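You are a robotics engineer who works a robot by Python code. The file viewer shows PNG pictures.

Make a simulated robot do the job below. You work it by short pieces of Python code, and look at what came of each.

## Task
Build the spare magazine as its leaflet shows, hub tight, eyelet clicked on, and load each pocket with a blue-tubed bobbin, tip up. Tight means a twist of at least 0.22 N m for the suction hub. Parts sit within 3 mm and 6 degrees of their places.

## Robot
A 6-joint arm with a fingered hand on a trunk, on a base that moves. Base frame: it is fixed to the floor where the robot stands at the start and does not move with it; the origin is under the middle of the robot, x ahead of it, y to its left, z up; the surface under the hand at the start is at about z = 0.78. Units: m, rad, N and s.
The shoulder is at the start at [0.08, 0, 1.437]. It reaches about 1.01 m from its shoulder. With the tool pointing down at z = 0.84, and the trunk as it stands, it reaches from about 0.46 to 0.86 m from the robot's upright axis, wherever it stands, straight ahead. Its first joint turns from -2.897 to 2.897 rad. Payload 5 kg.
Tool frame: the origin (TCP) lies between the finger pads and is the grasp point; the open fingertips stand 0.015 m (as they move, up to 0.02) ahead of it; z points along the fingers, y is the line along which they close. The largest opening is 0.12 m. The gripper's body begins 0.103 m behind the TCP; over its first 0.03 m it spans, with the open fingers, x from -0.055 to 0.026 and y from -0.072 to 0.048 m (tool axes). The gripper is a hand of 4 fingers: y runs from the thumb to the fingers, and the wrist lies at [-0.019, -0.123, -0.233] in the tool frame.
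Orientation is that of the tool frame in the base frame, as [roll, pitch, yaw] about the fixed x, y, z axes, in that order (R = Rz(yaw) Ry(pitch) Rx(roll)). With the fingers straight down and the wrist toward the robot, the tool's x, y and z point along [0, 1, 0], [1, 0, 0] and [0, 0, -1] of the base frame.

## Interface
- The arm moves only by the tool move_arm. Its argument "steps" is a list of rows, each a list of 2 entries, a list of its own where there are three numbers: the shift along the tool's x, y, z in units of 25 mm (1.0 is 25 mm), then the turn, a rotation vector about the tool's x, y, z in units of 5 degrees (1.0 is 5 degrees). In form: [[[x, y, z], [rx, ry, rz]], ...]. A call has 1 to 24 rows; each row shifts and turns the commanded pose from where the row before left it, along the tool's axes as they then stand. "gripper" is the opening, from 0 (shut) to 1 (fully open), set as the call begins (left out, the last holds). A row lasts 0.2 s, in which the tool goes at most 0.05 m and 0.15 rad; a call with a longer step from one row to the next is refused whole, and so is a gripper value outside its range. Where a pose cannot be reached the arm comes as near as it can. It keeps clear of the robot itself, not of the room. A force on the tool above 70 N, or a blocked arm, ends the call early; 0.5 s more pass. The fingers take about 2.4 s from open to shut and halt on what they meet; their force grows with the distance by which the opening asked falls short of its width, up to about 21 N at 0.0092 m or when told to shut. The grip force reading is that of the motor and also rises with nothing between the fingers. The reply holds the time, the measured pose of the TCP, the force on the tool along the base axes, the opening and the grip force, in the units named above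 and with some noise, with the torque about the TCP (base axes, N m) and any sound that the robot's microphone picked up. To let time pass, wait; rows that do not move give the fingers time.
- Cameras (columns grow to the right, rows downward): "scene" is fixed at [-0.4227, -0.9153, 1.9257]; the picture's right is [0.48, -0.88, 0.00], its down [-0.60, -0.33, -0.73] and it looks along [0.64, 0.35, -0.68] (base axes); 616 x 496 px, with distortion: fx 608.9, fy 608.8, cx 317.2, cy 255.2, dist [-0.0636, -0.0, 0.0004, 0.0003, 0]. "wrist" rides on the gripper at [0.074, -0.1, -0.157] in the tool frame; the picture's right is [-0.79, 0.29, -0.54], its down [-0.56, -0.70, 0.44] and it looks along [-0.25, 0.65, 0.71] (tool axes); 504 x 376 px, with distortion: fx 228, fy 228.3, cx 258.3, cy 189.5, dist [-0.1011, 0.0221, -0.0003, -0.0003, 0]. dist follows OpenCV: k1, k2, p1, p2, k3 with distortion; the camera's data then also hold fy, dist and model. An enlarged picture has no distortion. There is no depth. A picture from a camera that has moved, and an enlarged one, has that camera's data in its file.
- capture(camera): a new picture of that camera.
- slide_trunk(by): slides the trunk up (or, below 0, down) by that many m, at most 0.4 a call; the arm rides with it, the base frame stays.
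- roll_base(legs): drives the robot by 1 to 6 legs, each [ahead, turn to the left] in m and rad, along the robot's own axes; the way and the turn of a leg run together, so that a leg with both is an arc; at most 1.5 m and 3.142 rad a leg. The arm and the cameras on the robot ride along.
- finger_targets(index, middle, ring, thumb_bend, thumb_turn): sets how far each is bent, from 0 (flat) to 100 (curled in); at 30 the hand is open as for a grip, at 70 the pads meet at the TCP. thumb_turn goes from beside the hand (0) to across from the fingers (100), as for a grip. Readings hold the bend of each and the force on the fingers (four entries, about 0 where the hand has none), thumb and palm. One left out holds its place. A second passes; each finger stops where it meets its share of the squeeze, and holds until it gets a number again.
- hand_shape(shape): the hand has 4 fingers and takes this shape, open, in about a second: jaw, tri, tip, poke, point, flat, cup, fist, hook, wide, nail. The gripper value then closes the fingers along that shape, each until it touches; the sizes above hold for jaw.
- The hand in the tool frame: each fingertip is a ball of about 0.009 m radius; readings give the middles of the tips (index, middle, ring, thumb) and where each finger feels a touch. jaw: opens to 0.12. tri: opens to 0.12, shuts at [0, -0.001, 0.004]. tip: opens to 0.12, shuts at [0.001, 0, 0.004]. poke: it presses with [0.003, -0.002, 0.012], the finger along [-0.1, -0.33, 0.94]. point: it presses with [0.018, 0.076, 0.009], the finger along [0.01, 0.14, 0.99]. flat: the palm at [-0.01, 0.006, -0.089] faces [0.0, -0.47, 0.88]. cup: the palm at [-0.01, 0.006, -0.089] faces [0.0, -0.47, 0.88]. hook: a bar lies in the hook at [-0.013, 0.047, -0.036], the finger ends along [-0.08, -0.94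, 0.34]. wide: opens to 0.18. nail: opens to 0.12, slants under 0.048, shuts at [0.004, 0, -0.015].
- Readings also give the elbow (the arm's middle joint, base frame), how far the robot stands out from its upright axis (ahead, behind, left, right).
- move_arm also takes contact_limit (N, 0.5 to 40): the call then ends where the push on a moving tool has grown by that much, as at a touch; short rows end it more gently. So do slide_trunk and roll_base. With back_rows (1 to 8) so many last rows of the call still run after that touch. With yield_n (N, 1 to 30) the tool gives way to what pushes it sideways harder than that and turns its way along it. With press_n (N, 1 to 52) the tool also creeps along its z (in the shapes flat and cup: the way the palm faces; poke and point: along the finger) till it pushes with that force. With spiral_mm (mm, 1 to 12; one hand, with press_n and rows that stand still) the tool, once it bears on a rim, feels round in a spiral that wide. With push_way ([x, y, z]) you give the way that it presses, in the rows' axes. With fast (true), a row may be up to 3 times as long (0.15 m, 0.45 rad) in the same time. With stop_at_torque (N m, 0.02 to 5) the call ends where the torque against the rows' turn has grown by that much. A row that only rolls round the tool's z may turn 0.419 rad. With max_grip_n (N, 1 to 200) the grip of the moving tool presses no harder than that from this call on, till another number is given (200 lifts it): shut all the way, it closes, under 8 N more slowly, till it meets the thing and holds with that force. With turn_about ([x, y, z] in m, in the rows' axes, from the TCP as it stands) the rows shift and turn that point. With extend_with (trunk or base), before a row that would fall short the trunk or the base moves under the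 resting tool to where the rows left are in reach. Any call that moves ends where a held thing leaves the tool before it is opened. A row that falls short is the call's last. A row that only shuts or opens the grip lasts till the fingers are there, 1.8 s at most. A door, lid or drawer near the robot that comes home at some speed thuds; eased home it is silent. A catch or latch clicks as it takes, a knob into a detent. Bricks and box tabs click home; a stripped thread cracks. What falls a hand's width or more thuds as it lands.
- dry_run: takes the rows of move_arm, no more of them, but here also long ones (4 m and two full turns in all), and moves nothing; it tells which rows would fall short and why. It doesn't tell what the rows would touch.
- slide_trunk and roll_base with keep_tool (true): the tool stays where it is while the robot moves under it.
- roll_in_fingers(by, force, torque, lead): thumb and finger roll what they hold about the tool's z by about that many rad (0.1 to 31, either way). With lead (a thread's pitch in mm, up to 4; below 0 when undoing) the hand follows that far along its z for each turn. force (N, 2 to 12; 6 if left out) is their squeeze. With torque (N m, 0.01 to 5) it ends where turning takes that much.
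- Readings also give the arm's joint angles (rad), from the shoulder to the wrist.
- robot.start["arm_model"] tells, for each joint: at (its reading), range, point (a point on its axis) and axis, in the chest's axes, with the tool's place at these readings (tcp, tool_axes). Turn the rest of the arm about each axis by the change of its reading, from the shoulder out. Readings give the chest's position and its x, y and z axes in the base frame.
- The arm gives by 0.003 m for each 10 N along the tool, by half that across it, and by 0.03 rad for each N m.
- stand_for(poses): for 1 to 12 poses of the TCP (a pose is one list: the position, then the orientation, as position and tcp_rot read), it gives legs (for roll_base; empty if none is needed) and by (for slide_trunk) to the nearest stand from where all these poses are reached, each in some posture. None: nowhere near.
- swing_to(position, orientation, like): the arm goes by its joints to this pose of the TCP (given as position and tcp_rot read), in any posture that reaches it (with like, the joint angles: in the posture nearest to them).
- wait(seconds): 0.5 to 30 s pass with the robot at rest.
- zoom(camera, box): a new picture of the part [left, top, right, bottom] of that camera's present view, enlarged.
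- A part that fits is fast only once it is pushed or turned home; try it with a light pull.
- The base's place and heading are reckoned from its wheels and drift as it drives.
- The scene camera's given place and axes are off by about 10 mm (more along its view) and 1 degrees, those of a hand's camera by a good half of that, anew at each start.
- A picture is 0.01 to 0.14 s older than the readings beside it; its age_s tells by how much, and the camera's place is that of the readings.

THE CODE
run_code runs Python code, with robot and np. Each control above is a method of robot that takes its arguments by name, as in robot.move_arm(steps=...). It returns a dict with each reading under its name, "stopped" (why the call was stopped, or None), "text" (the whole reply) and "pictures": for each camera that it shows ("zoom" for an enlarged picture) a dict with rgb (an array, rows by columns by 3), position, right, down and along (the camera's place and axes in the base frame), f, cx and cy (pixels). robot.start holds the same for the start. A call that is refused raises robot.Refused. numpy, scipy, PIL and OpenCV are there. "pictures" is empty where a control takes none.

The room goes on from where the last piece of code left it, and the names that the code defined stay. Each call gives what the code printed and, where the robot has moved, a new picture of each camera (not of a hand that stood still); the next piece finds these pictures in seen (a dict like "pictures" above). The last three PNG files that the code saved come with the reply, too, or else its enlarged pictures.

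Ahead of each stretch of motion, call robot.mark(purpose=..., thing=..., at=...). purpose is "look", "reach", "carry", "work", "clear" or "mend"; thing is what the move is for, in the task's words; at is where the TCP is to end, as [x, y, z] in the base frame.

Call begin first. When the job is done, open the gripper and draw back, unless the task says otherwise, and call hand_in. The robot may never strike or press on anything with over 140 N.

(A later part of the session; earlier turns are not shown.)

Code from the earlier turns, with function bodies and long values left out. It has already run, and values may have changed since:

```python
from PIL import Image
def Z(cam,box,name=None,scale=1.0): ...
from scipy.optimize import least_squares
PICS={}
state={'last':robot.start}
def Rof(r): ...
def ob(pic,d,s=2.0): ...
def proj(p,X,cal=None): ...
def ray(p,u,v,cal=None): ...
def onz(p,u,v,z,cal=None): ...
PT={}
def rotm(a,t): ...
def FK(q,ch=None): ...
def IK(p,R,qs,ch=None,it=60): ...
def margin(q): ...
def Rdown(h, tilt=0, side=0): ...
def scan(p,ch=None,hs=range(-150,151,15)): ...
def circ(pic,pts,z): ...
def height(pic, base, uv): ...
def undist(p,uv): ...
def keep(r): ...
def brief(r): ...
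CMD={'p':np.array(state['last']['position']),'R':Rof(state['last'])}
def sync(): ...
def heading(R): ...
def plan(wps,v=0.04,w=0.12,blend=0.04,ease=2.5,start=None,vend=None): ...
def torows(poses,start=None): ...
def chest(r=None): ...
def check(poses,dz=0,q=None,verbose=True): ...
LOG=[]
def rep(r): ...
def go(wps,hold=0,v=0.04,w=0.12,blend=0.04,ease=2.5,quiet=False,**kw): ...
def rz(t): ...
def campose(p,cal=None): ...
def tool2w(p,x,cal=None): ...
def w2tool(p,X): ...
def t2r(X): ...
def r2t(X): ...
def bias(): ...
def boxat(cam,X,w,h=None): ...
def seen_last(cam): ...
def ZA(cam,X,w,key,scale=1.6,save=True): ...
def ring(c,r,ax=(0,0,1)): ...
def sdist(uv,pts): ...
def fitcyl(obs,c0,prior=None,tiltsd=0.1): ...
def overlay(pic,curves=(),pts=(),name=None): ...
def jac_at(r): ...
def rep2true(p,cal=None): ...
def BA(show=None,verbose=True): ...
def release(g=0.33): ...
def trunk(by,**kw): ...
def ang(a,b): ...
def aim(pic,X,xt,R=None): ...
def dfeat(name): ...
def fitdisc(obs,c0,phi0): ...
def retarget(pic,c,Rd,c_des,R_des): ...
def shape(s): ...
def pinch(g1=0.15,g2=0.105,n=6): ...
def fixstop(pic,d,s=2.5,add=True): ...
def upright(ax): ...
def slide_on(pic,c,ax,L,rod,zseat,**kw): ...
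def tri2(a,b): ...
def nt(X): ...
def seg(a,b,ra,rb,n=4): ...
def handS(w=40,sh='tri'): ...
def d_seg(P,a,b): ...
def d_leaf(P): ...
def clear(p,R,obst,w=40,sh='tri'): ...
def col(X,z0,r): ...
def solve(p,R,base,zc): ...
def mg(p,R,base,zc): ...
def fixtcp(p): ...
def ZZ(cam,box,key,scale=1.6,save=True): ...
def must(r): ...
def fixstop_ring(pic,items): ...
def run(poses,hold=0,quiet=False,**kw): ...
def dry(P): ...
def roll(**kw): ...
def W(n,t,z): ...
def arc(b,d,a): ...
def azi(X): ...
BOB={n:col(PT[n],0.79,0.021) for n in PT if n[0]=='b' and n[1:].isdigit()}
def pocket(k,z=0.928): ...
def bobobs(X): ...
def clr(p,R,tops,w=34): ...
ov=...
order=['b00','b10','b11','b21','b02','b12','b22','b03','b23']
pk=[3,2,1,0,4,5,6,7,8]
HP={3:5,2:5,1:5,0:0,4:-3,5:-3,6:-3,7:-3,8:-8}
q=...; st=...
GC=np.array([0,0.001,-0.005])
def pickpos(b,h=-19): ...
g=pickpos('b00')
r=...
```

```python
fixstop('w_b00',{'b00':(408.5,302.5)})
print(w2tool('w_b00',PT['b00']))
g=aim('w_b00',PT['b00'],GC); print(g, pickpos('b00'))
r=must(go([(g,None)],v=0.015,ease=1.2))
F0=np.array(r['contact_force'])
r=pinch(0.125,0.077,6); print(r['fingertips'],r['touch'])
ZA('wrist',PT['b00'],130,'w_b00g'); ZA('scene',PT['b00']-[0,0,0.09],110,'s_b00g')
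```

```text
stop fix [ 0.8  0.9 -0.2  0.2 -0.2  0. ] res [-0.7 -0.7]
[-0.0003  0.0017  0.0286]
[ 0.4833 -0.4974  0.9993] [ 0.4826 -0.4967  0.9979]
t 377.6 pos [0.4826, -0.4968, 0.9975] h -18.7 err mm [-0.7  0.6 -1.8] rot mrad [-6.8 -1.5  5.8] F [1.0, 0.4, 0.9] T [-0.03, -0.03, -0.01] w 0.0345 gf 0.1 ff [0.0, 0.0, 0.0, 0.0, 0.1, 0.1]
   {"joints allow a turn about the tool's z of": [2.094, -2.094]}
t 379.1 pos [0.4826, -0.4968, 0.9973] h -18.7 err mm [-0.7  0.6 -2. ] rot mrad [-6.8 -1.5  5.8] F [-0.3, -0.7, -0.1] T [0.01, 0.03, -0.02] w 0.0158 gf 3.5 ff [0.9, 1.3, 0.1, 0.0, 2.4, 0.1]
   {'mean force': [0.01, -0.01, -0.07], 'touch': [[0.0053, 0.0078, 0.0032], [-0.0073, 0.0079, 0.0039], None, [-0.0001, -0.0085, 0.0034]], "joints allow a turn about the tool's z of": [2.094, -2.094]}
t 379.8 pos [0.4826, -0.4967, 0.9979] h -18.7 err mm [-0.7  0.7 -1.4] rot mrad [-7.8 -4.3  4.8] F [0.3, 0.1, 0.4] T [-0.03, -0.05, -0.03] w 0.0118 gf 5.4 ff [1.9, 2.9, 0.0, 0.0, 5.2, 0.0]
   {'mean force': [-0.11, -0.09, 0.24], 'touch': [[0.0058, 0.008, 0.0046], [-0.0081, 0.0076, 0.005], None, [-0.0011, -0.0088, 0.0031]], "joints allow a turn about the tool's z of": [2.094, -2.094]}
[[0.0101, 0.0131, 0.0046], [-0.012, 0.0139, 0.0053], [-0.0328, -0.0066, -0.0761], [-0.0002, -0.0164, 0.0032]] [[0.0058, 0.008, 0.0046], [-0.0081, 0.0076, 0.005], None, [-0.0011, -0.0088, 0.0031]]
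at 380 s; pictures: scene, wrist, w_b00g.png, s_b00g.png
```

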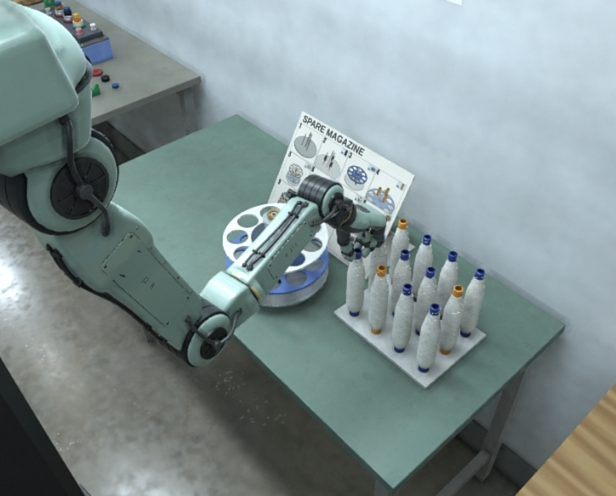

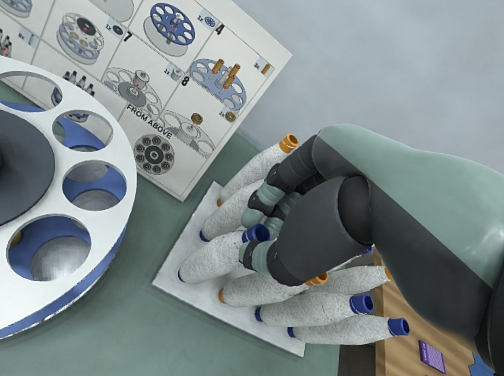

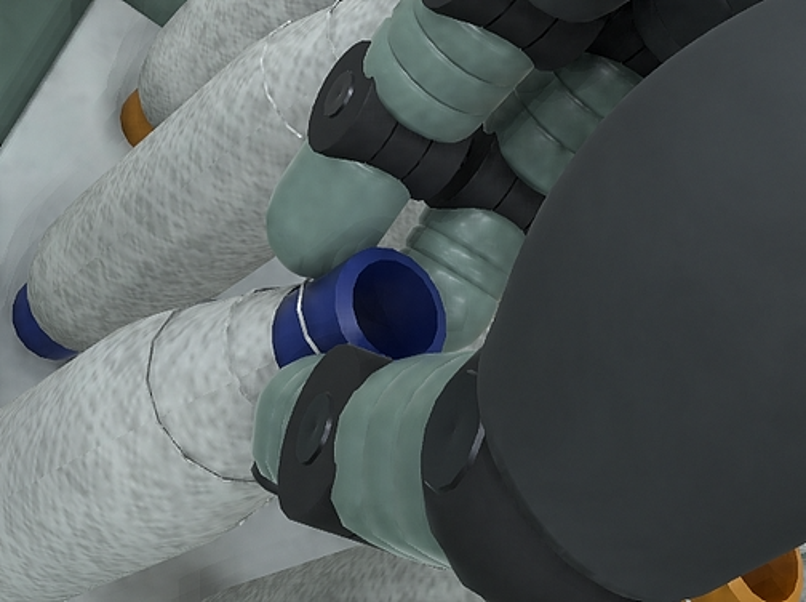

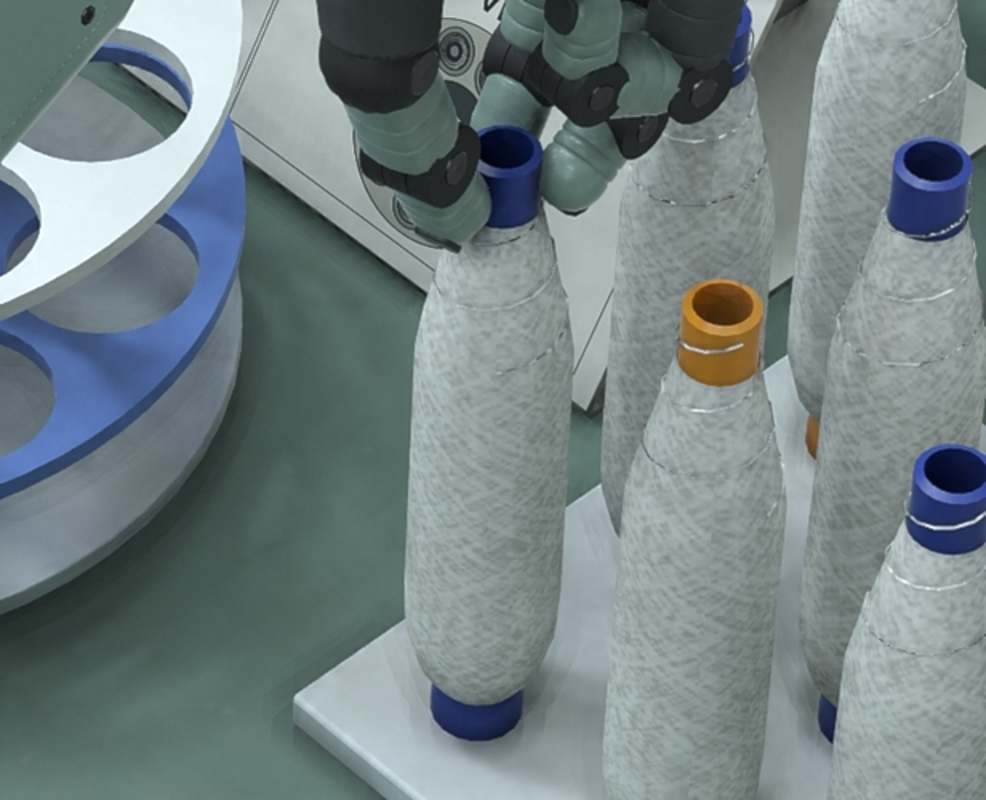

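```python
K=t2r(pocket(3,1.0275))-Rdown(5)@GC
robot.mark(purpose='carry',thing='blue-tubed bobbin',at=K.tolist())
p0=CMD['p'].copy()
r=go([(np.r_[p0[:2],1.17],None)],v=0.022,ease=2.5,hold=2)
print(r['fingertips'],r['touch'])
top=tool2w(ZA('wrist',PT['b00']+[0,0,0.10],260,'w_b00l',save=False) and 'w_b00l',GC)
ZA('wrist',top-[0,0,0.06],170,'w_b00l'); ZA('scene',top-[0,0,0.16],190,'s_b00l')
print(top)
```

```text
t 382.5 pos [0.4809, -0.4967, 1.1693] h -18.6 err mm [-2.4  0.7 -0.7] rot mrad [-6.9 -4.6  6.8] F [-0.2, 1.0, -0.6] T [-0.02, 0.04, -0.01] w 0.012 gf 5.2 ff [2.0, 2.8, 0.1, 0.0, 4.7, 0.0]
   {'mean force': [0.28, -0.31, -0.62], 'touch': [[0.0067, 0.0077, 0.0048], [-0.0085, 0.0079, 0.0042], None, [-0.0007, -0.0094, 0.0034]], "joints allow a turn about the tool's z of": [1.047, -1.571]}
[[0.0101, 0.0131, 0.0046], [-0.0118, 0.0141, 0.0043], [-0.0328, -0.0048, -0.0783], [-0.0002, -0.0164, 0.0032]] [[0.0067, 0.0077, 0.0048], [-0.0085, 0.0079, 0.0042], None, [-0.0007, -0.0094, 0.0034]]
[ 0.4782 -0.503   1.1744]
at 383 s; pictures: scene, wrist, w_b00l.png, s_b00l.png
```

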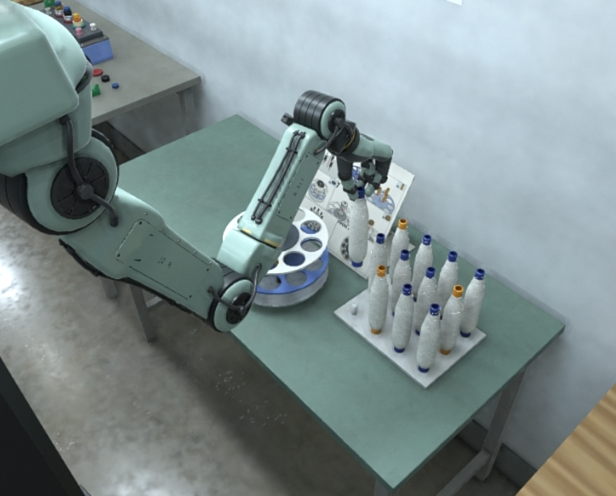

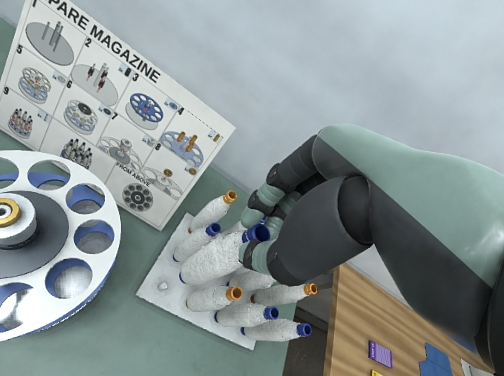

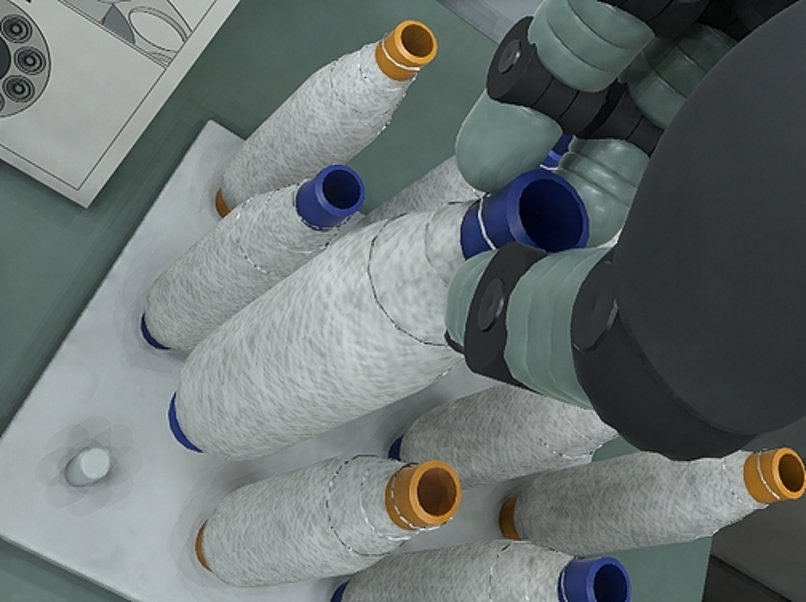

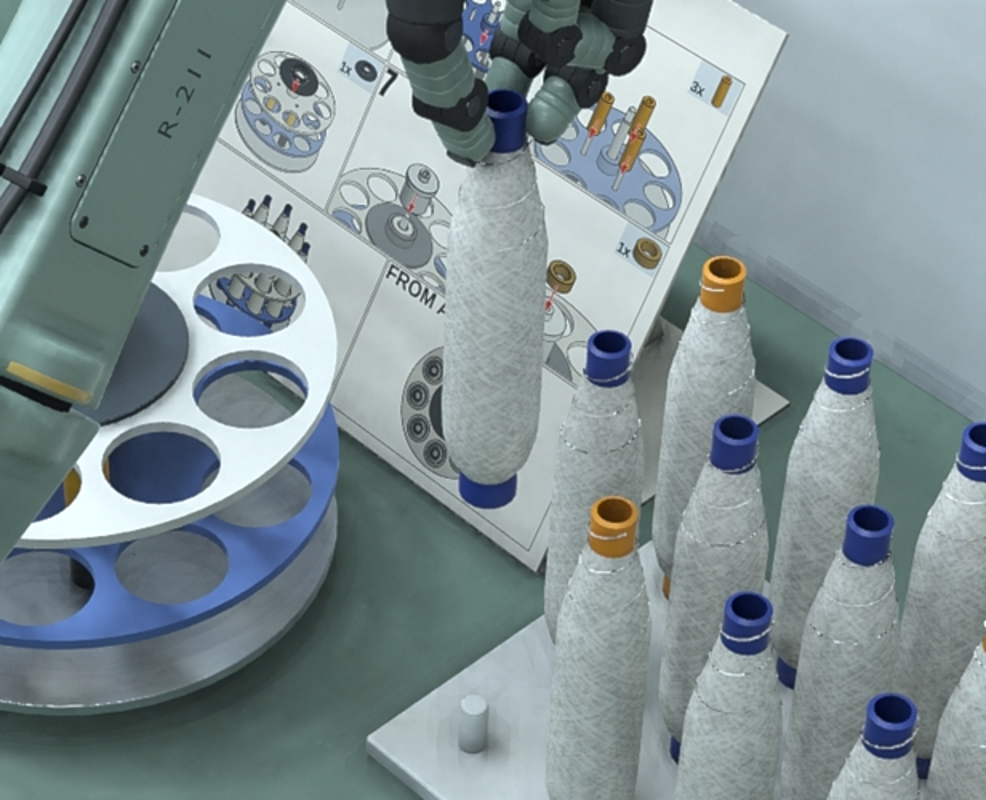

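```python
import cv2
from scipy.ndimage import map_coordinates, gaussian_filter
def blueness(pic):
    a=PICS[pic]['rgb'].astype(float); return (a[...,2]-(a[...,0]+a[...,1])/2)/(a.sum(-1)/3+25)
def arcpts(pic,c,ax,rad,sgn,half=75,search=14,n=25,thr=0.35):
    """edge points of the blue tube along the arc of ring (c,ax,rad) that faces sgn*ax in the picture (scaled pixels)"""
    p=PICS[pic]; s=p['scale']; B=gaussian_filter(blueness(pic),0.7)
    uv=proj(pic,ring(c,rad,ax)); c2=proj(pic,c); d=proj(pic,c+sgn*ax*0.005)-c2; d/=np.linalg.norm(d)
    t=np.gradient(uv,axis=0); nn=np.stack([t[:,1],-t[:,0]],1); nn/=np.linalg.norm(nn,axis=1)[:,None]
    nn*=np.sign(((uv-c2)*nn).sum(1))[:,None]
    ii=np.where(nn@d>np.cos(np.radians(half)))[0]; ii=ii[np.linspace(0,len(ii)-1,n).astype(int)]
    out=[]; ss=np.arange(-search,search+.1,0.5)
    for i in ii:
        q=uv[i]+ss[:,None]*nn[i]; v=map_coordinates(B,[(q[:,1]+.5)/s-.5,(q[:,0]+.5)/s-.5],order=1,mode='nearest')
        g=v[:-4]-v[4:]; j=g.argmax()
        if v[max(j-2,0):j+2].max()>thr and g[j]>0.06: out.append(q[j+2])
    return np.array(out).reshape(-1,2)
LB=0.210; RB=0.0125; RT=0.0095
def fitbob(wpic,spic,top0,ax0=None,free=False,show=True,usetop=True):
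    x=np.r_[top0,(0,0) if ax0 is None else ax0[:2]/ax0[2],LB,RB]
    for it,search in enumerate((22,10,6)):
        ax=np.r_[x[3:5],1]; ax/=np.linalg.norm(ax); obs=[]
        for pic in (wpic,spic):
            if pic is None: continue
            obs.append((pic,1,arcpts(pic,x[:3]-ax*x[5],ax,x[6],-1,half=70,search=search)))
            if usetop or pic==wpic: obs.append((pic,0,arcpts(pic,x[:3],ax,RT,1,half=80,search=min(search,12))))
        obs=[o for o in obs if len(o[2])>3]
        def res(y):
            a=np.r_[y[3:5],1]; a/=np.linalg.norm(a); r=[]
            for pic,b,pts in obs: r.append(sdist(proj(pic,ring(y[:3]-a*y[5]*b,y[6] if b else RT,a)),pts)/2)
            r.append((y[:3]-top0)/0.001); r.append(y[3:5]/0.05); r.append((y[5:]-[LB,RB])/(np.array([.004,.002]) if free else 1e-4))
            return np.concatenate(r)
        s=least_squares(res,x,x_scale=[.001]*3+[.01]*2+[.001]*2,loss='soft_l1',f_scale=0.7); x=s.x
    ax=np.r_[x[3:5],1]; ax/=np.linalg.norm(ax)
    print('top',np.round(x[:3],4),'in tool',np.round(w2tool(wpic,x[:3])*1e3,1),'bottom off mm',np.round(-ax[:2]*LB*1e3,1),'bottom in tool',np.round(w2tool(wpic,x[:3]-ax*LB)*1e3,1),'L,RB',np.round(x[5:],4),'pts',[len(o[2]) for o in obs],'med res %.1f'%(2*np.median(np.abs(s.fun[:-7]))))
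    if show:
        for pic in (wpic,spic):
            if pic: overlay(pic,[ring(x[:3],RT,ax),ring(x[:3]-ax*x[5],x[6],ax),ring(x[:3]-ax*0.12,0.021,ax)]+EXTRA,name=pic)
    return x[:3],ax
EXTRA=[]
c,ax=fitbob('w_b00l','s_b00l',top,free=True)
```

```text
top [ 0.4781 -0.5038  1.1727] in tool [-0.7  1.1 -3.4] bottom off mm [-2.4 -1.3] bottom in tool [ -1.2  -2.5 206.6] L,RB [0.2085 0.0116] pts [20, 24, 25, 24] med res 0.5
at 383 s; pictures: w_b00l.png, s_b00l.png
```

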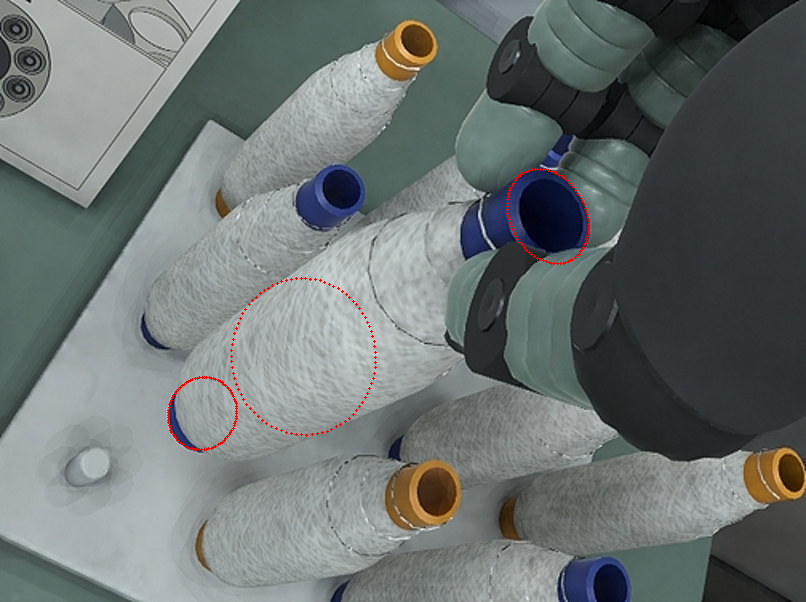

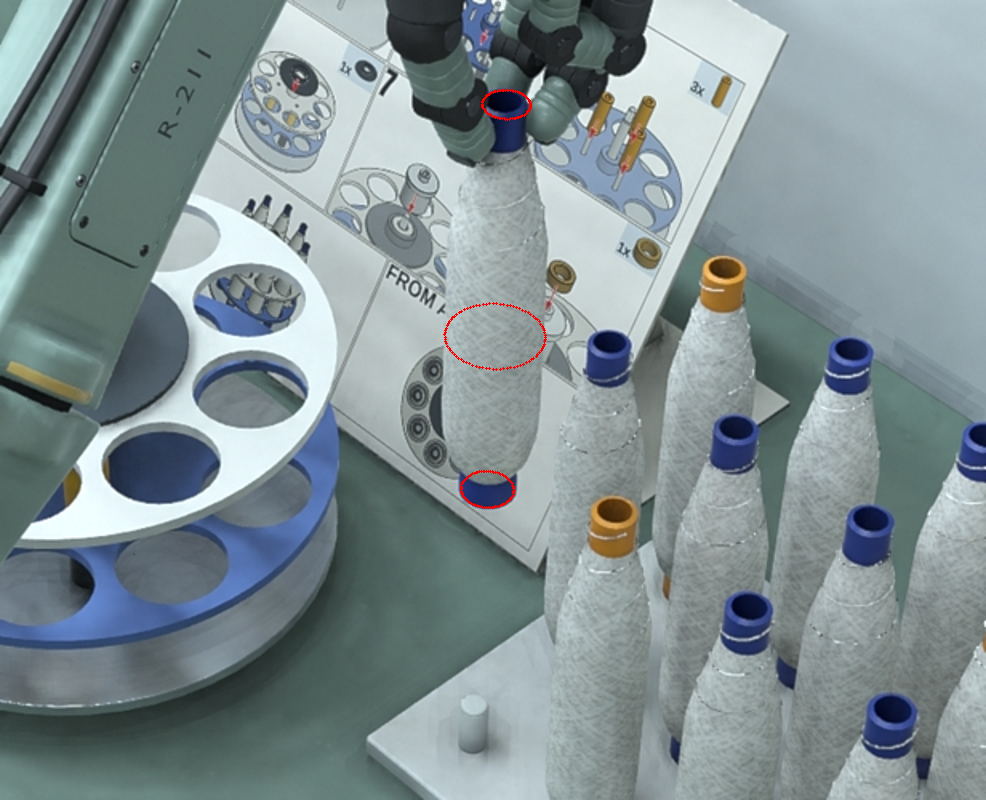

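```python
RB=0.012; LB=0.2095
def goal(pic,c,ax,k,hnew,ztop):
    dh=np.radians(hnew-heading(CMD['R']))
    Rd=upright(ax).T
    return retarget(pic,c,Rd,pocket(k,ztop),rz(dh))
p1,R1=goal('w_b00l',c,ax,3,5,1.152); print(p1,R1)
via=t2r([0.418,-0.275,1.17])
r=go([(via,None if False else Rdown(-2)),(p1+[0,0,0.012],R1),(p1,R1)],v=0.03,blend=0.05,ease=3,hold=2)
def lookbob(tag,k,ct=None,axt=None):
    global EXTRA
    ZZ('wrist',[120,170,330,330],'w_'+tag,save=False)
    top=tool2w('w_'+tag,GC if ct is None else ct)
    ZA('scene',top-[0,0,0.14],150,'s_'+tag,save=False)
    EXTRA=[ring(pocket(k),0.02715,np.array([0,0,1.]))]
    c,ax=fitbob('w_'+tag,'s_'+tag,top)
    print('top-pocket mm',np.round((c-pocket(k))[:2]*1e3,1),'bottom-pocket',np.round((c-ax*LB-pocket(k))*1e3,1))
    return c,ax
CT=w2tool('w_b00l',c)
c,ax=lookbob('k3',3,CT)
```

```text
[ 0.4585 -0.1827  1.1493] [[-0.0872  0.9962  0.0079]
 [ 0.9961  0.0871  0.0101]
 [ 0.0094  0.0087 -0.9999]]
t 386.2 pos [0.4572, -0.1804, 1.1441] h 5.0 err mm [-1.3  2.3 -5.2] rot mrad [-3.1 -3.1 -0.1] F [-0.4, 0.3, -0.8] T [0.03, 0.0, 0.01] w 0.012 gf 5.7 ff [2.0, 2.8, 0.0, 0.0, 4.7, 0.1]
   {'mean force': [0.25, 0.13, -1.03], 'touch': [[0.0062, 0.0079, 0.0056], [-0.0082, 0.0082, 0.0042], None, [-0.0009, -0.0096, 0.0031]], "joints allow a turn about the tool's z of": [1.047, -1.745]}
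top [ 0.4528 -0.1881  1.1503] in tool [-0.4  0.7 -3.7] bottom off mm [-0.  -0.7] bottom in tool [ -2.2  -2.2 205.7] L,RB [0.2095 0.012 ] pts [18, 23, 25, 17] med res 0.5
top-pocket mm [-1.2  0.5] bottom-pocket [-1.2 -0.2 12.8]
at 386 s; pictures: scene, wrist, w_k3.png, s_k3.png
```

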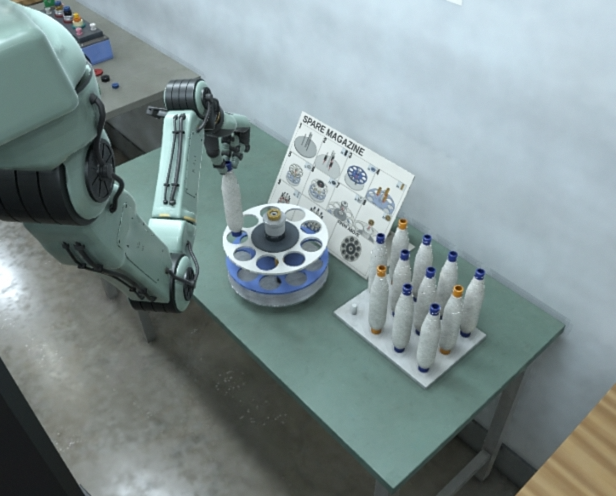

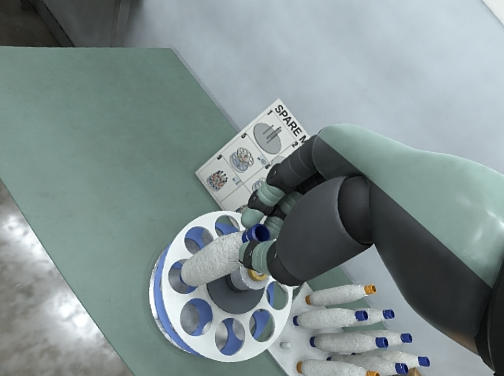

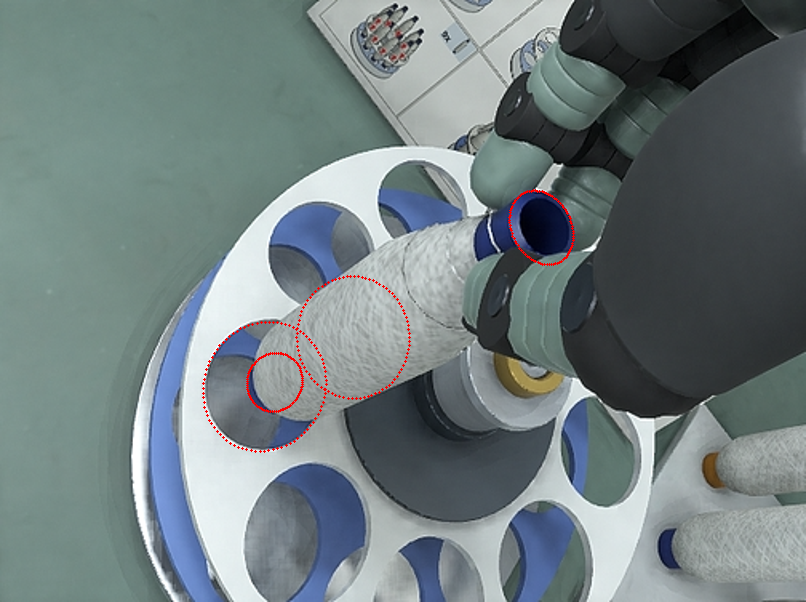

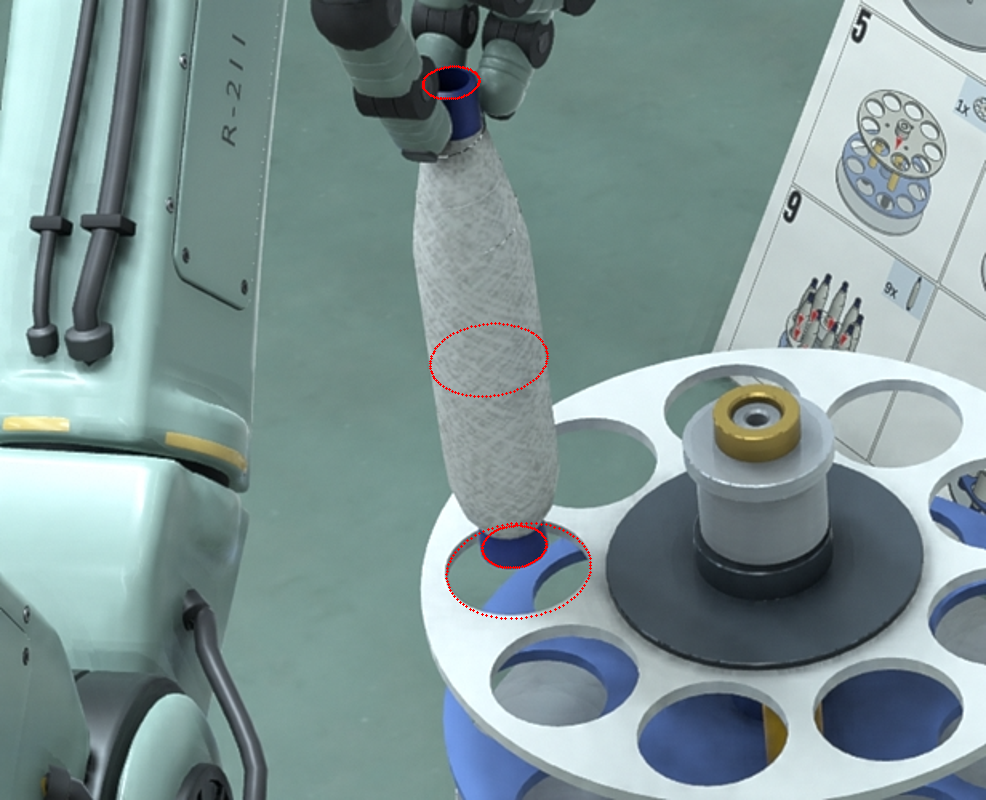

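```python
ZB=0.8175
p1,R1=goal('w_k3',c,ax,3,heading(CMD['R']),ZB+LB+0.006); print(p1)
r=must(go([(p1+[0,0,0.06],R1),(p1,R1)],v=0.02,ease=2.5))
r=go([(p1-[0,0,0.012],None)],v=0.0018,ease=0,contact_limit=1.8)
print(r['text'][:300])
ZZ('wrist',[120,170,330,330],'w_k3d'); ZA('scene',pocket(3,0.93),150,'s_k3d')
```

```text
[ 0.4597 -0.1831  1.032 ]
t 388.2 pos [0.4579, -0.1837, 1.0261] h 5.0 err mm [-1.8 -0.6 -5.9] rot mrad [-6.8 -1.1 -0.1] F [1.3, 0.1, -1.4] T [-0.01, 0.0, -0.01] w 0.0116 gf 5.9 ff [2.4, 4.1, 0.1, 0.0, 5.1, 0.0]
   {'touch': [[0.0057, 0.0087, 0.0042], [-0.007, 0.008, 0.0051], None, [-0.0007, -0.009, 0.0033]], "joints allow a turn about the tool's z of": [2.094, -2.443]}
STOPPED: stopped in row 6: the force on the tool changed by as much as was asked; the commanded pose now lies on the row's line, as far along as the tool got
t 389.9 pos [0.458, -0.1826, 1.0221] h 5.0 err mm [0. 0. 0.] rot mrad [0. 0. 0.] F [-0.4, 0.6, -1.0] T [-0.01, 0.0, -0.01] w 0.0122 gf 3.9 ff [2.2, 1.9, 0.0, 0.1, 3.4, 0.0]
   {'touch': [[0.0062, 0.0075, 0.0054], [-0.0078, 0.0072, 0.0034], None, [-0.0008, -0.0087, 0.0037]], "joints allow a turn about the tool's z of": [2.094, -2.269], 'stopped in row 6': "the force on the tool changed by as much as was asked; the commanded pose now lies on the row's line, as far along as the tool got"}
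time_s: 389.9
position: [0.458, -0.1826, 1.0221]
tcp_rot: [3.13, -0.006, 1.658]
contact_force: [-0.4, 0.6, -1.0]
wrist_torque: [-0.01, 0.0, -0.01]
gripper_width: 0.0122
grasp_force: 3.9
shape: tri
bend: [68.0, 67.0, 100.0, 65.0, 100.0]
finger forces: [2.2, 1.9, 0.0, 0.1, 3.4, 0.0]
fingertips: [[0.01
at 390 s; pictures: scene, wrist, w_k3d.png, s_k3d.png
```

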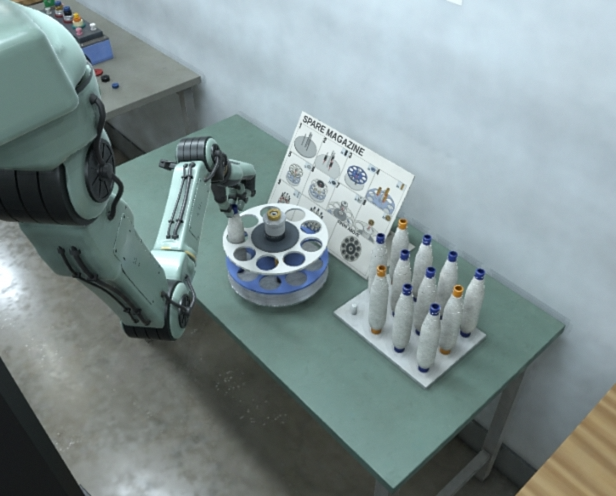

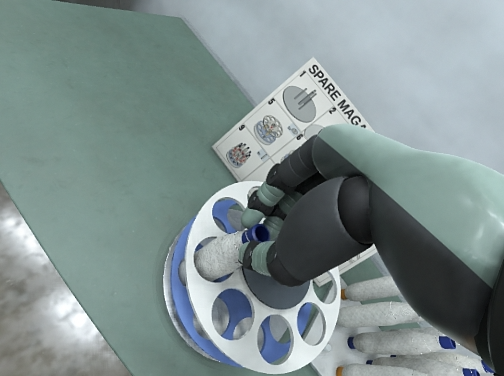

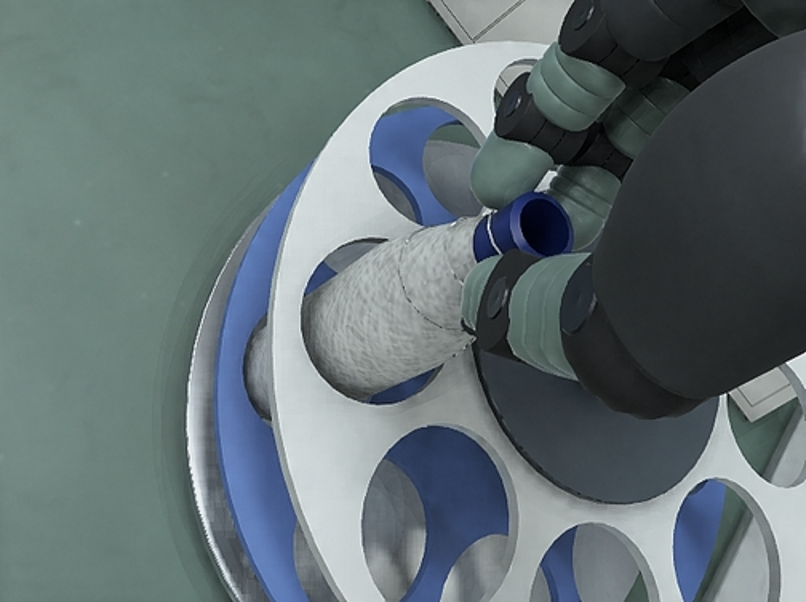

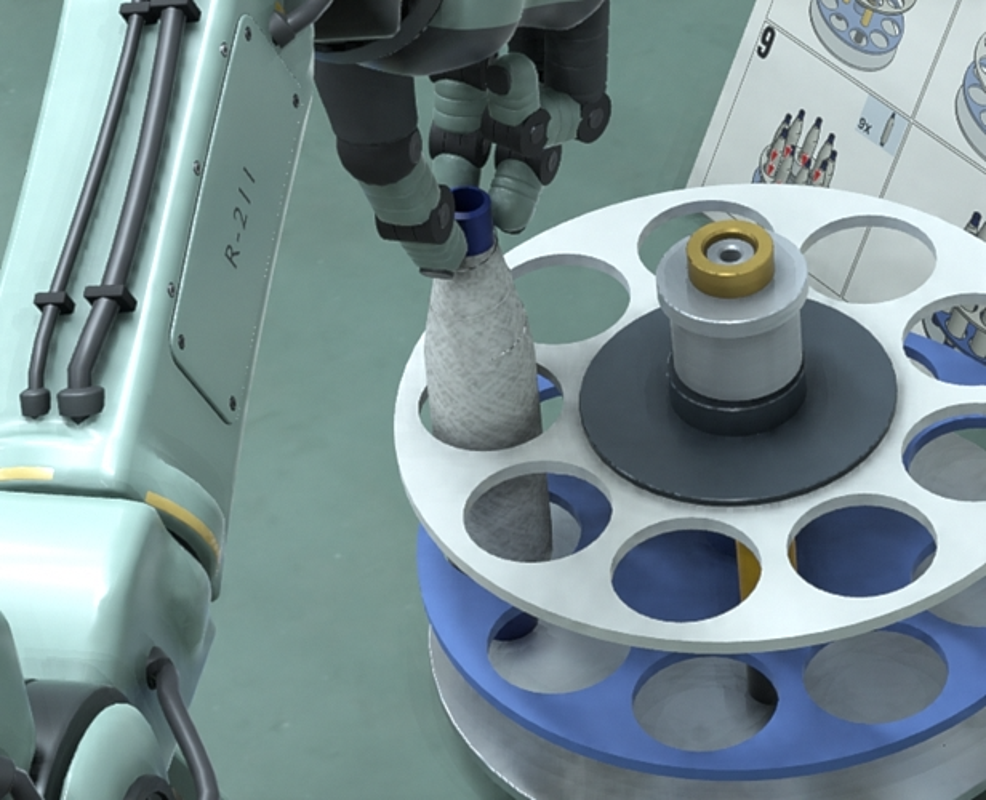

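```python
UP=np.array([0,0,1.])
ZA('scene',pocket(3,0.92),100,'s_k3d',save=False)
EXTRA=[ring(pocket(3),0.02715,UP),ring(pocket(3),0.021,UP),ring(pocket(3,ZB),RB,UP)]
def fitin(spic,wpic,k,top0):
    x=np.r_[top0,0,0]
    for search in (16,8,6):
        ax=np.r_[x[3:5],1]; ax/=np.linalg.norm(ax)
        obs=[(spic,1,arcpts(spic,x[:3]-ax*LB,ax,RB,-1,half=60,search=search,thr=0.5)),(spic,0,arcpts(spic,x[:3],ax,RT,1,half=80,search=min(search,10)))]
        if wpic: obs.append((wpic,0,arcpts(wpic,x[:3],ax,RT,1,half=80,search=min(search,10))))
        obs=[o for o in obs if len(o[2])>3]
        def res(y):
            a=np.r_[y[3:5],1]; a/=np.linalg.norm(a); r=[]
            for pic,b,pts in obs: r.append(sdist(proj(pic,ring(y[:3]-a*LB*b,RB if b else RT,a)),pts)/2)
            r.append((y[:2]-top0[:2])/0.003); r.append([(y[2]-ZB-LB)/0.0005]); r.append(y[3:5]/0.03)
            return np.concatenate(r)
        s=least_squares(res,x,x_scale=[.001]*3+[.01]*2,loss='soft_l1',f_scale=0.7); x=s.x
    ax=np.r_[x[3:5],1]; ax/=np.linalg.norm(ax)
    print('k',k,'top z %.4f'%x[2],'top off',np.round((x[:3]-pocket(k))[:2]*1e3,1),'bottom off',np.round((x[:3]-ax*LB-pocket(k))[:2]*1e3,1),[len(o[2]) for o in obs])
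    return x[:3],ax
top=tool2w('w_k3d',CT); print(top,np.round((top-pocket(3))*1e3,1))
c,ax=fitin('s_k3d','w_k3d',3,top)
for pic in ('s_k3d','w_k3d'): overlay(pic,[ring(c,RT,ax),ring(c-ax*LB,RB,ax),ring(c-ax*0.099,0.021,ax),EXTRA[0]],name=pic)
```

```text
[ 0.454  -0.1903  1.0256] [ 0.  -1.6 97.6]
k 3 top z 1.0271 top off [-1.4 -0.4] bottom off [0.5 1.1] [16, 25]
at 390 s; pictures: s_k3d.png, w_k3d.png
```

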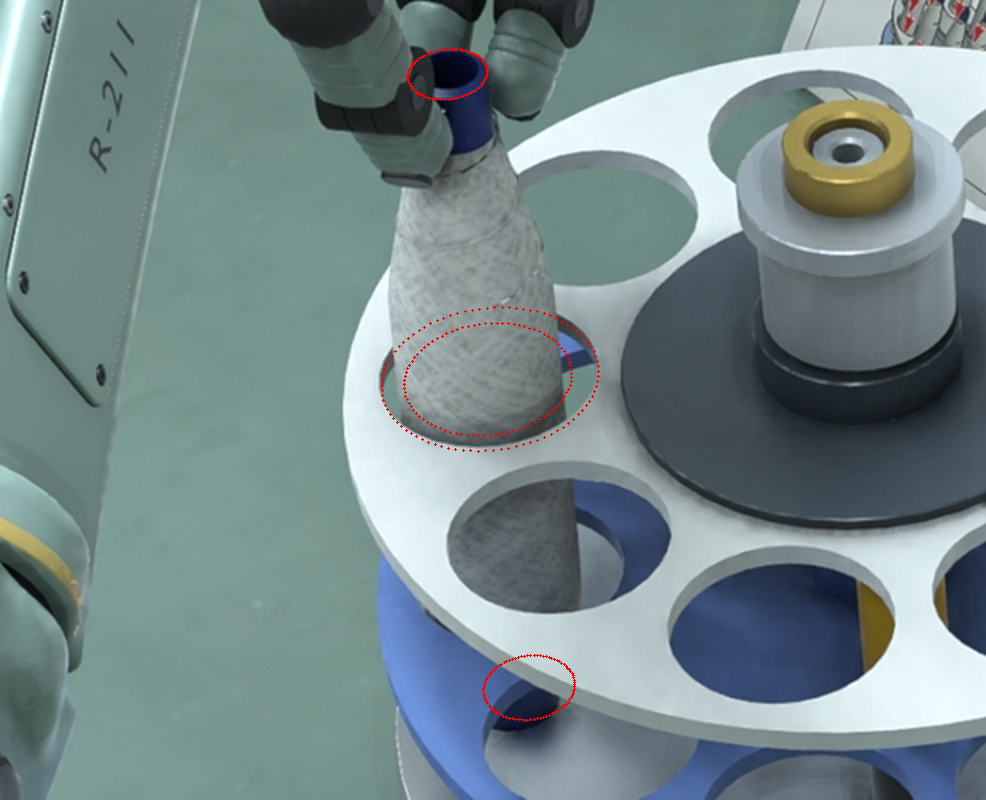

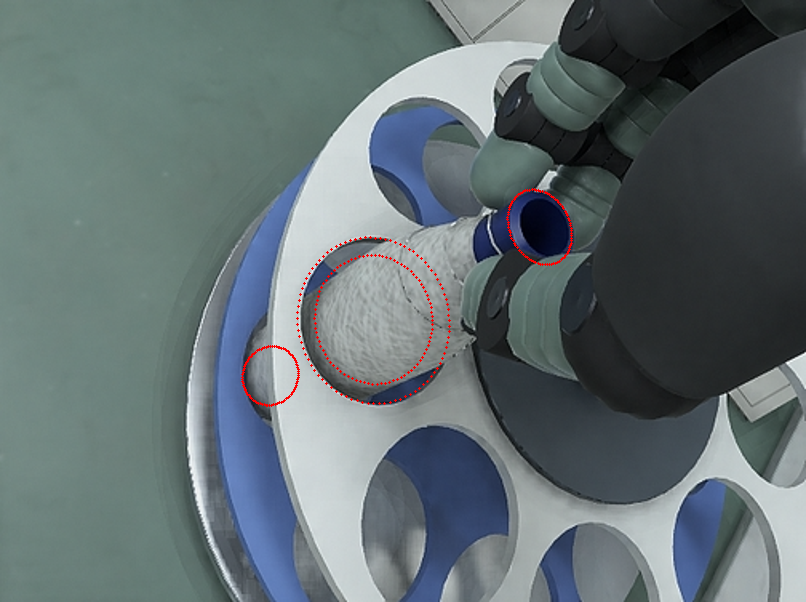

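```python
ZA('scene',pocket(3,0.825),40,'s_k3f',save=False)
p=PICS['s_k3f']; a=p['rgb'].astype(float)/255; im=Image.fromarray((np.clip(a**0.6,0,1)*255).astype(np.uint8)); 
PICS['s_k3f2']=dict(p); PICS['s_k3f2']['rgb']=np.array(im)
overlay('s_k3f2',[ring(pocket(3,ZB),RB,UP),ring(pocket(4,0.861),0.02715,UP)],name='s_k3f')
ZZ('wrist',[165,235,255,302],'w_k3f',save=False)
overlay('w_k3f',[ring(pocket(3),0.02715,UP),ring(pocket(3,0.861),0.02715,UP),ring(pocket(3),0.021,UP),ring(pocket(3,0.861),0.021,UP)],name='w_k3f')
print(LOG[-1]['tcp_rot'],LOG[-2]['tcp_rot'],LOG[-3]['tcp_rot'])
```

```text
[3.13, -0.006, 1.658] [3.132, -0.006, 1.658] [3.13, -0.006, 1.658]
at 390 s; pictures: s_k3f.png, w_k3f.png
```

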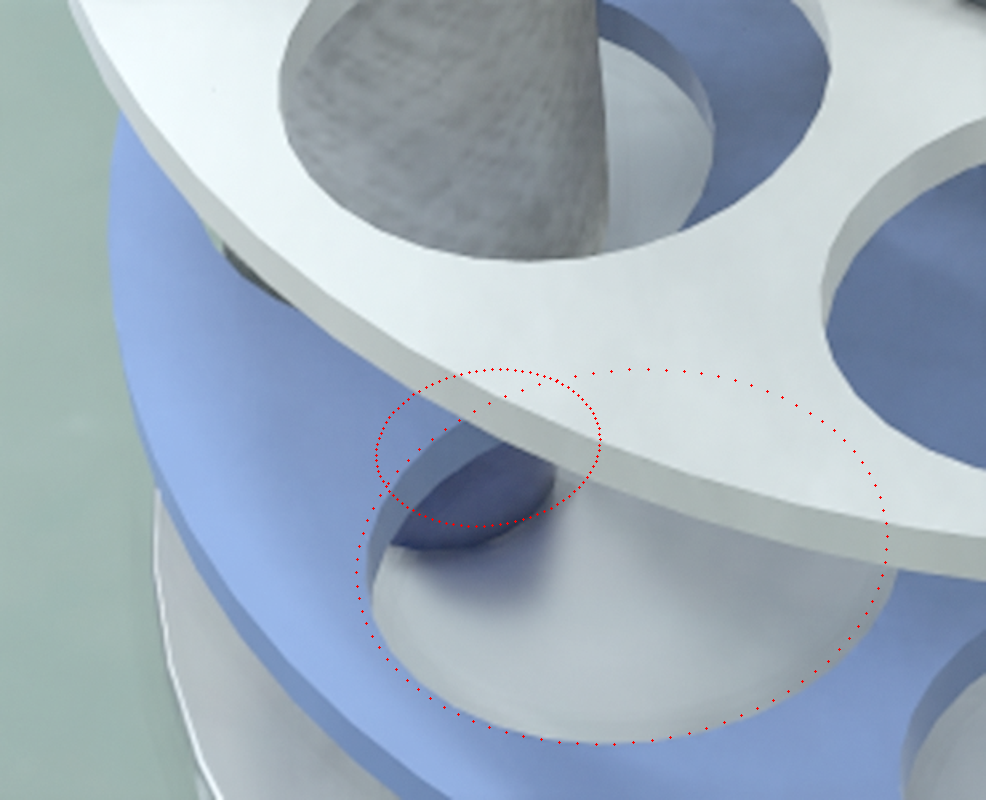

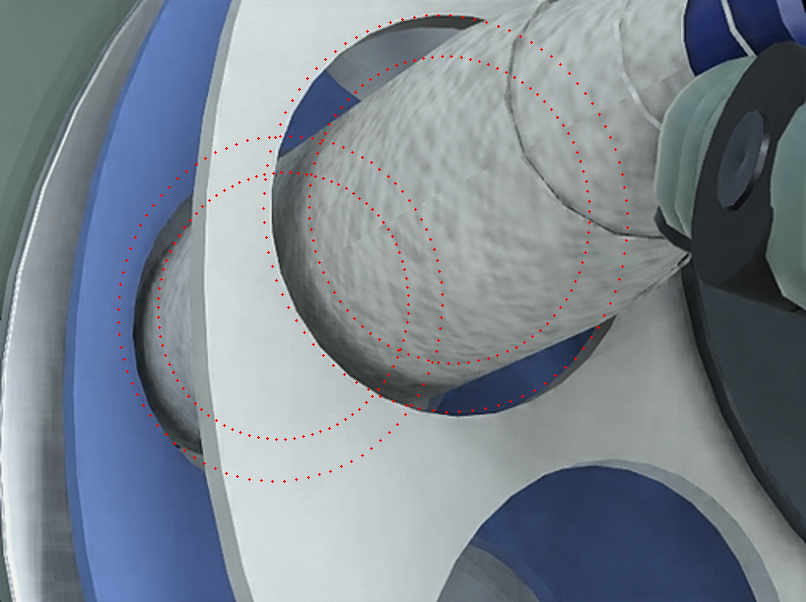

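```python
foot=np.array([(397,545),(430,549),(470,547),(505,535),(535,515),(552,490)],float)
def sil(pic,c,ax,d,rad):
    # the two silhouette points of the body at depth d
    pos,_=campose(PICS[pic],None); X=c-ax*d; n=np.cross(ax,X-pos); n/=np.linalg.norm(n)
    return proj(pic,np.array([X+rad*n,X-rad*n]))
def res(y):
    a=np.r_[y[3:5],1]; a/=np.linalg.norm(a)
    return np.concatenate([sdist(proj('s_k3f',ring(y[:3]-a*LB,RB,a)),foot)/3,sdist(proj('s_k3d',ring(y[:3],RT,a)),pt_s)/2,sdist(proj('w_k3d',ring(y[:3],RT,a)),pt_w)/2,(y[:3]-top)/0.001])
pt_s=arcpts('s_k3d',c,ax,RT,1,half=80,search=6); pt_w=arcpts('w_k3d',c,ax,RT,1,half=80,search=6)
s=least_squares(res,np.r_[c,0,0],x_scale=[.001]*3+[.01]*2,loss='soft_l1'); c=s.x[:3]; ax=np.r_[s.x[3:],1]; ax/=np.linalg.norm(ax)
print(c,'top off',(c-pocket(3))*1e3,'foot off',(c-ax*LB-pocket(3,ZB))*1e3,np.round(s.fun,1))
print('tool',w2tool('w_k3d',c)*1e3,w2tool('w_k3d',c-ax*LB)*1e3)
for pic in ('s_k3d','w_k3f'): overlay(pic,[ring(c,RT,ax),ring(c-ax*LB,RB,ax),ring(c-ax*0.099,0.021,ax),ring(c-ax*0.15,0.021,ax)],name=pic)
for l in LOG[-5:]: print(l['position'],l['fingertips'],l['bend'],l['finger forces'],l['contact_force'])
```

```text
[ 0.4527 -0.1889  1.027 ] top off [-1.2227 -0.254  99.0331] foot off [-5.3439  1.8766  0.0845] [-0.1  0.3 -0.2 -0.1 -0.2  0.2 -0.2 -0.4 -0.4 -0.4 -0.9 -0.8 -0.3 -0.   0.3  0.  -0.  -0.1 -0.1 -0.4 -0.1 -0.2 -0.1 -0.   0.3  0.1  0.9  1.   0.8  0.9  2.2
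 -0.3 -1.  -1.3  1.7  1.2  1.3  1.   1.3 -0.2 -0.5 -0.5 -0.2  0.1  0.1 -0.1 -1.3  1.4  1.5]
tool [ 0.7442 -0.0238 -4.8331] [  2.1821  -6.7806 204.553 ]
[0.4826, -0.4967, 0.9979] [[0.0101, 0.0131, 0.0046], [-0.012, 0.0139, 0.0053], [-0.0328, -0.0066, -0.0761], [-0.0002, -0.0164, 0.0032]] [67.0, 67.0, 100.0, 65.0, 100.0] [1.9, 2.9, 0.0, 0.0, 5.2, 0.0] [0.3, 0.1, 0.4]
[0.4809, -0.4967, 1.1693] [[0.0101, 0.0131, 0.0046], [-0.0118, 0.0141, 0.0043], [-0.0328, -0.0048, -0.0783], [-0.0002, -0.0164, 0.0032]] [67.0, 67.0, 100.0, 65.0, 100.0] [2.0, 2.8, 0.1, 0.0, 4.7, 0.0] [-0.2, 1.0, -0.6]
[0.4572, -0.1804, 1.1441] [[0.0101, 0.0131, 0.0046], [-0.0118, 0.0141, 0.0043], [-0.0328, -0.0048, -0.0783], [-0.0002, -0.0164, 0.0032]] [67.0, 67.0, 100.0, 65.0, 100.0] [2.0, 2.8, 0.0, 0.0, 4.7, 0.1] [-0.4, 0.3, -0.8]
[0.4579, -0.1837, 1.0261] [[0.0101, 0.0131, 0.0046], [-0.0111, 0.0136, 0.0052], [-0.0328, -0.0048, -0.0783], [-0.001, -0.017, 0.0027]] [67.0, 66.0, 100.0, 65.0, 100.0] [2.4, 4.1, 0.1, 0.0, 5.1, 0.0] [1.3, 0.1, -1.4]
[0.458, -0.1826, 1.0221] [[0.0101, 0.0131, 0.0046], [-0.0111, 0.0136, 0.0052], [-0.0336, -0.0071, -0.0756], [-0.0005, -0.0172, 0.0031]] [68.0, 67.0, 100.0, 65.0, 100.0] [2.2, 1.9, 0.0, 0.1, 3.4, 0.0] [-0.4, 0.6, -1.0]
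at 390 s; pictures: s_k3d.png, w_k3f.png
```

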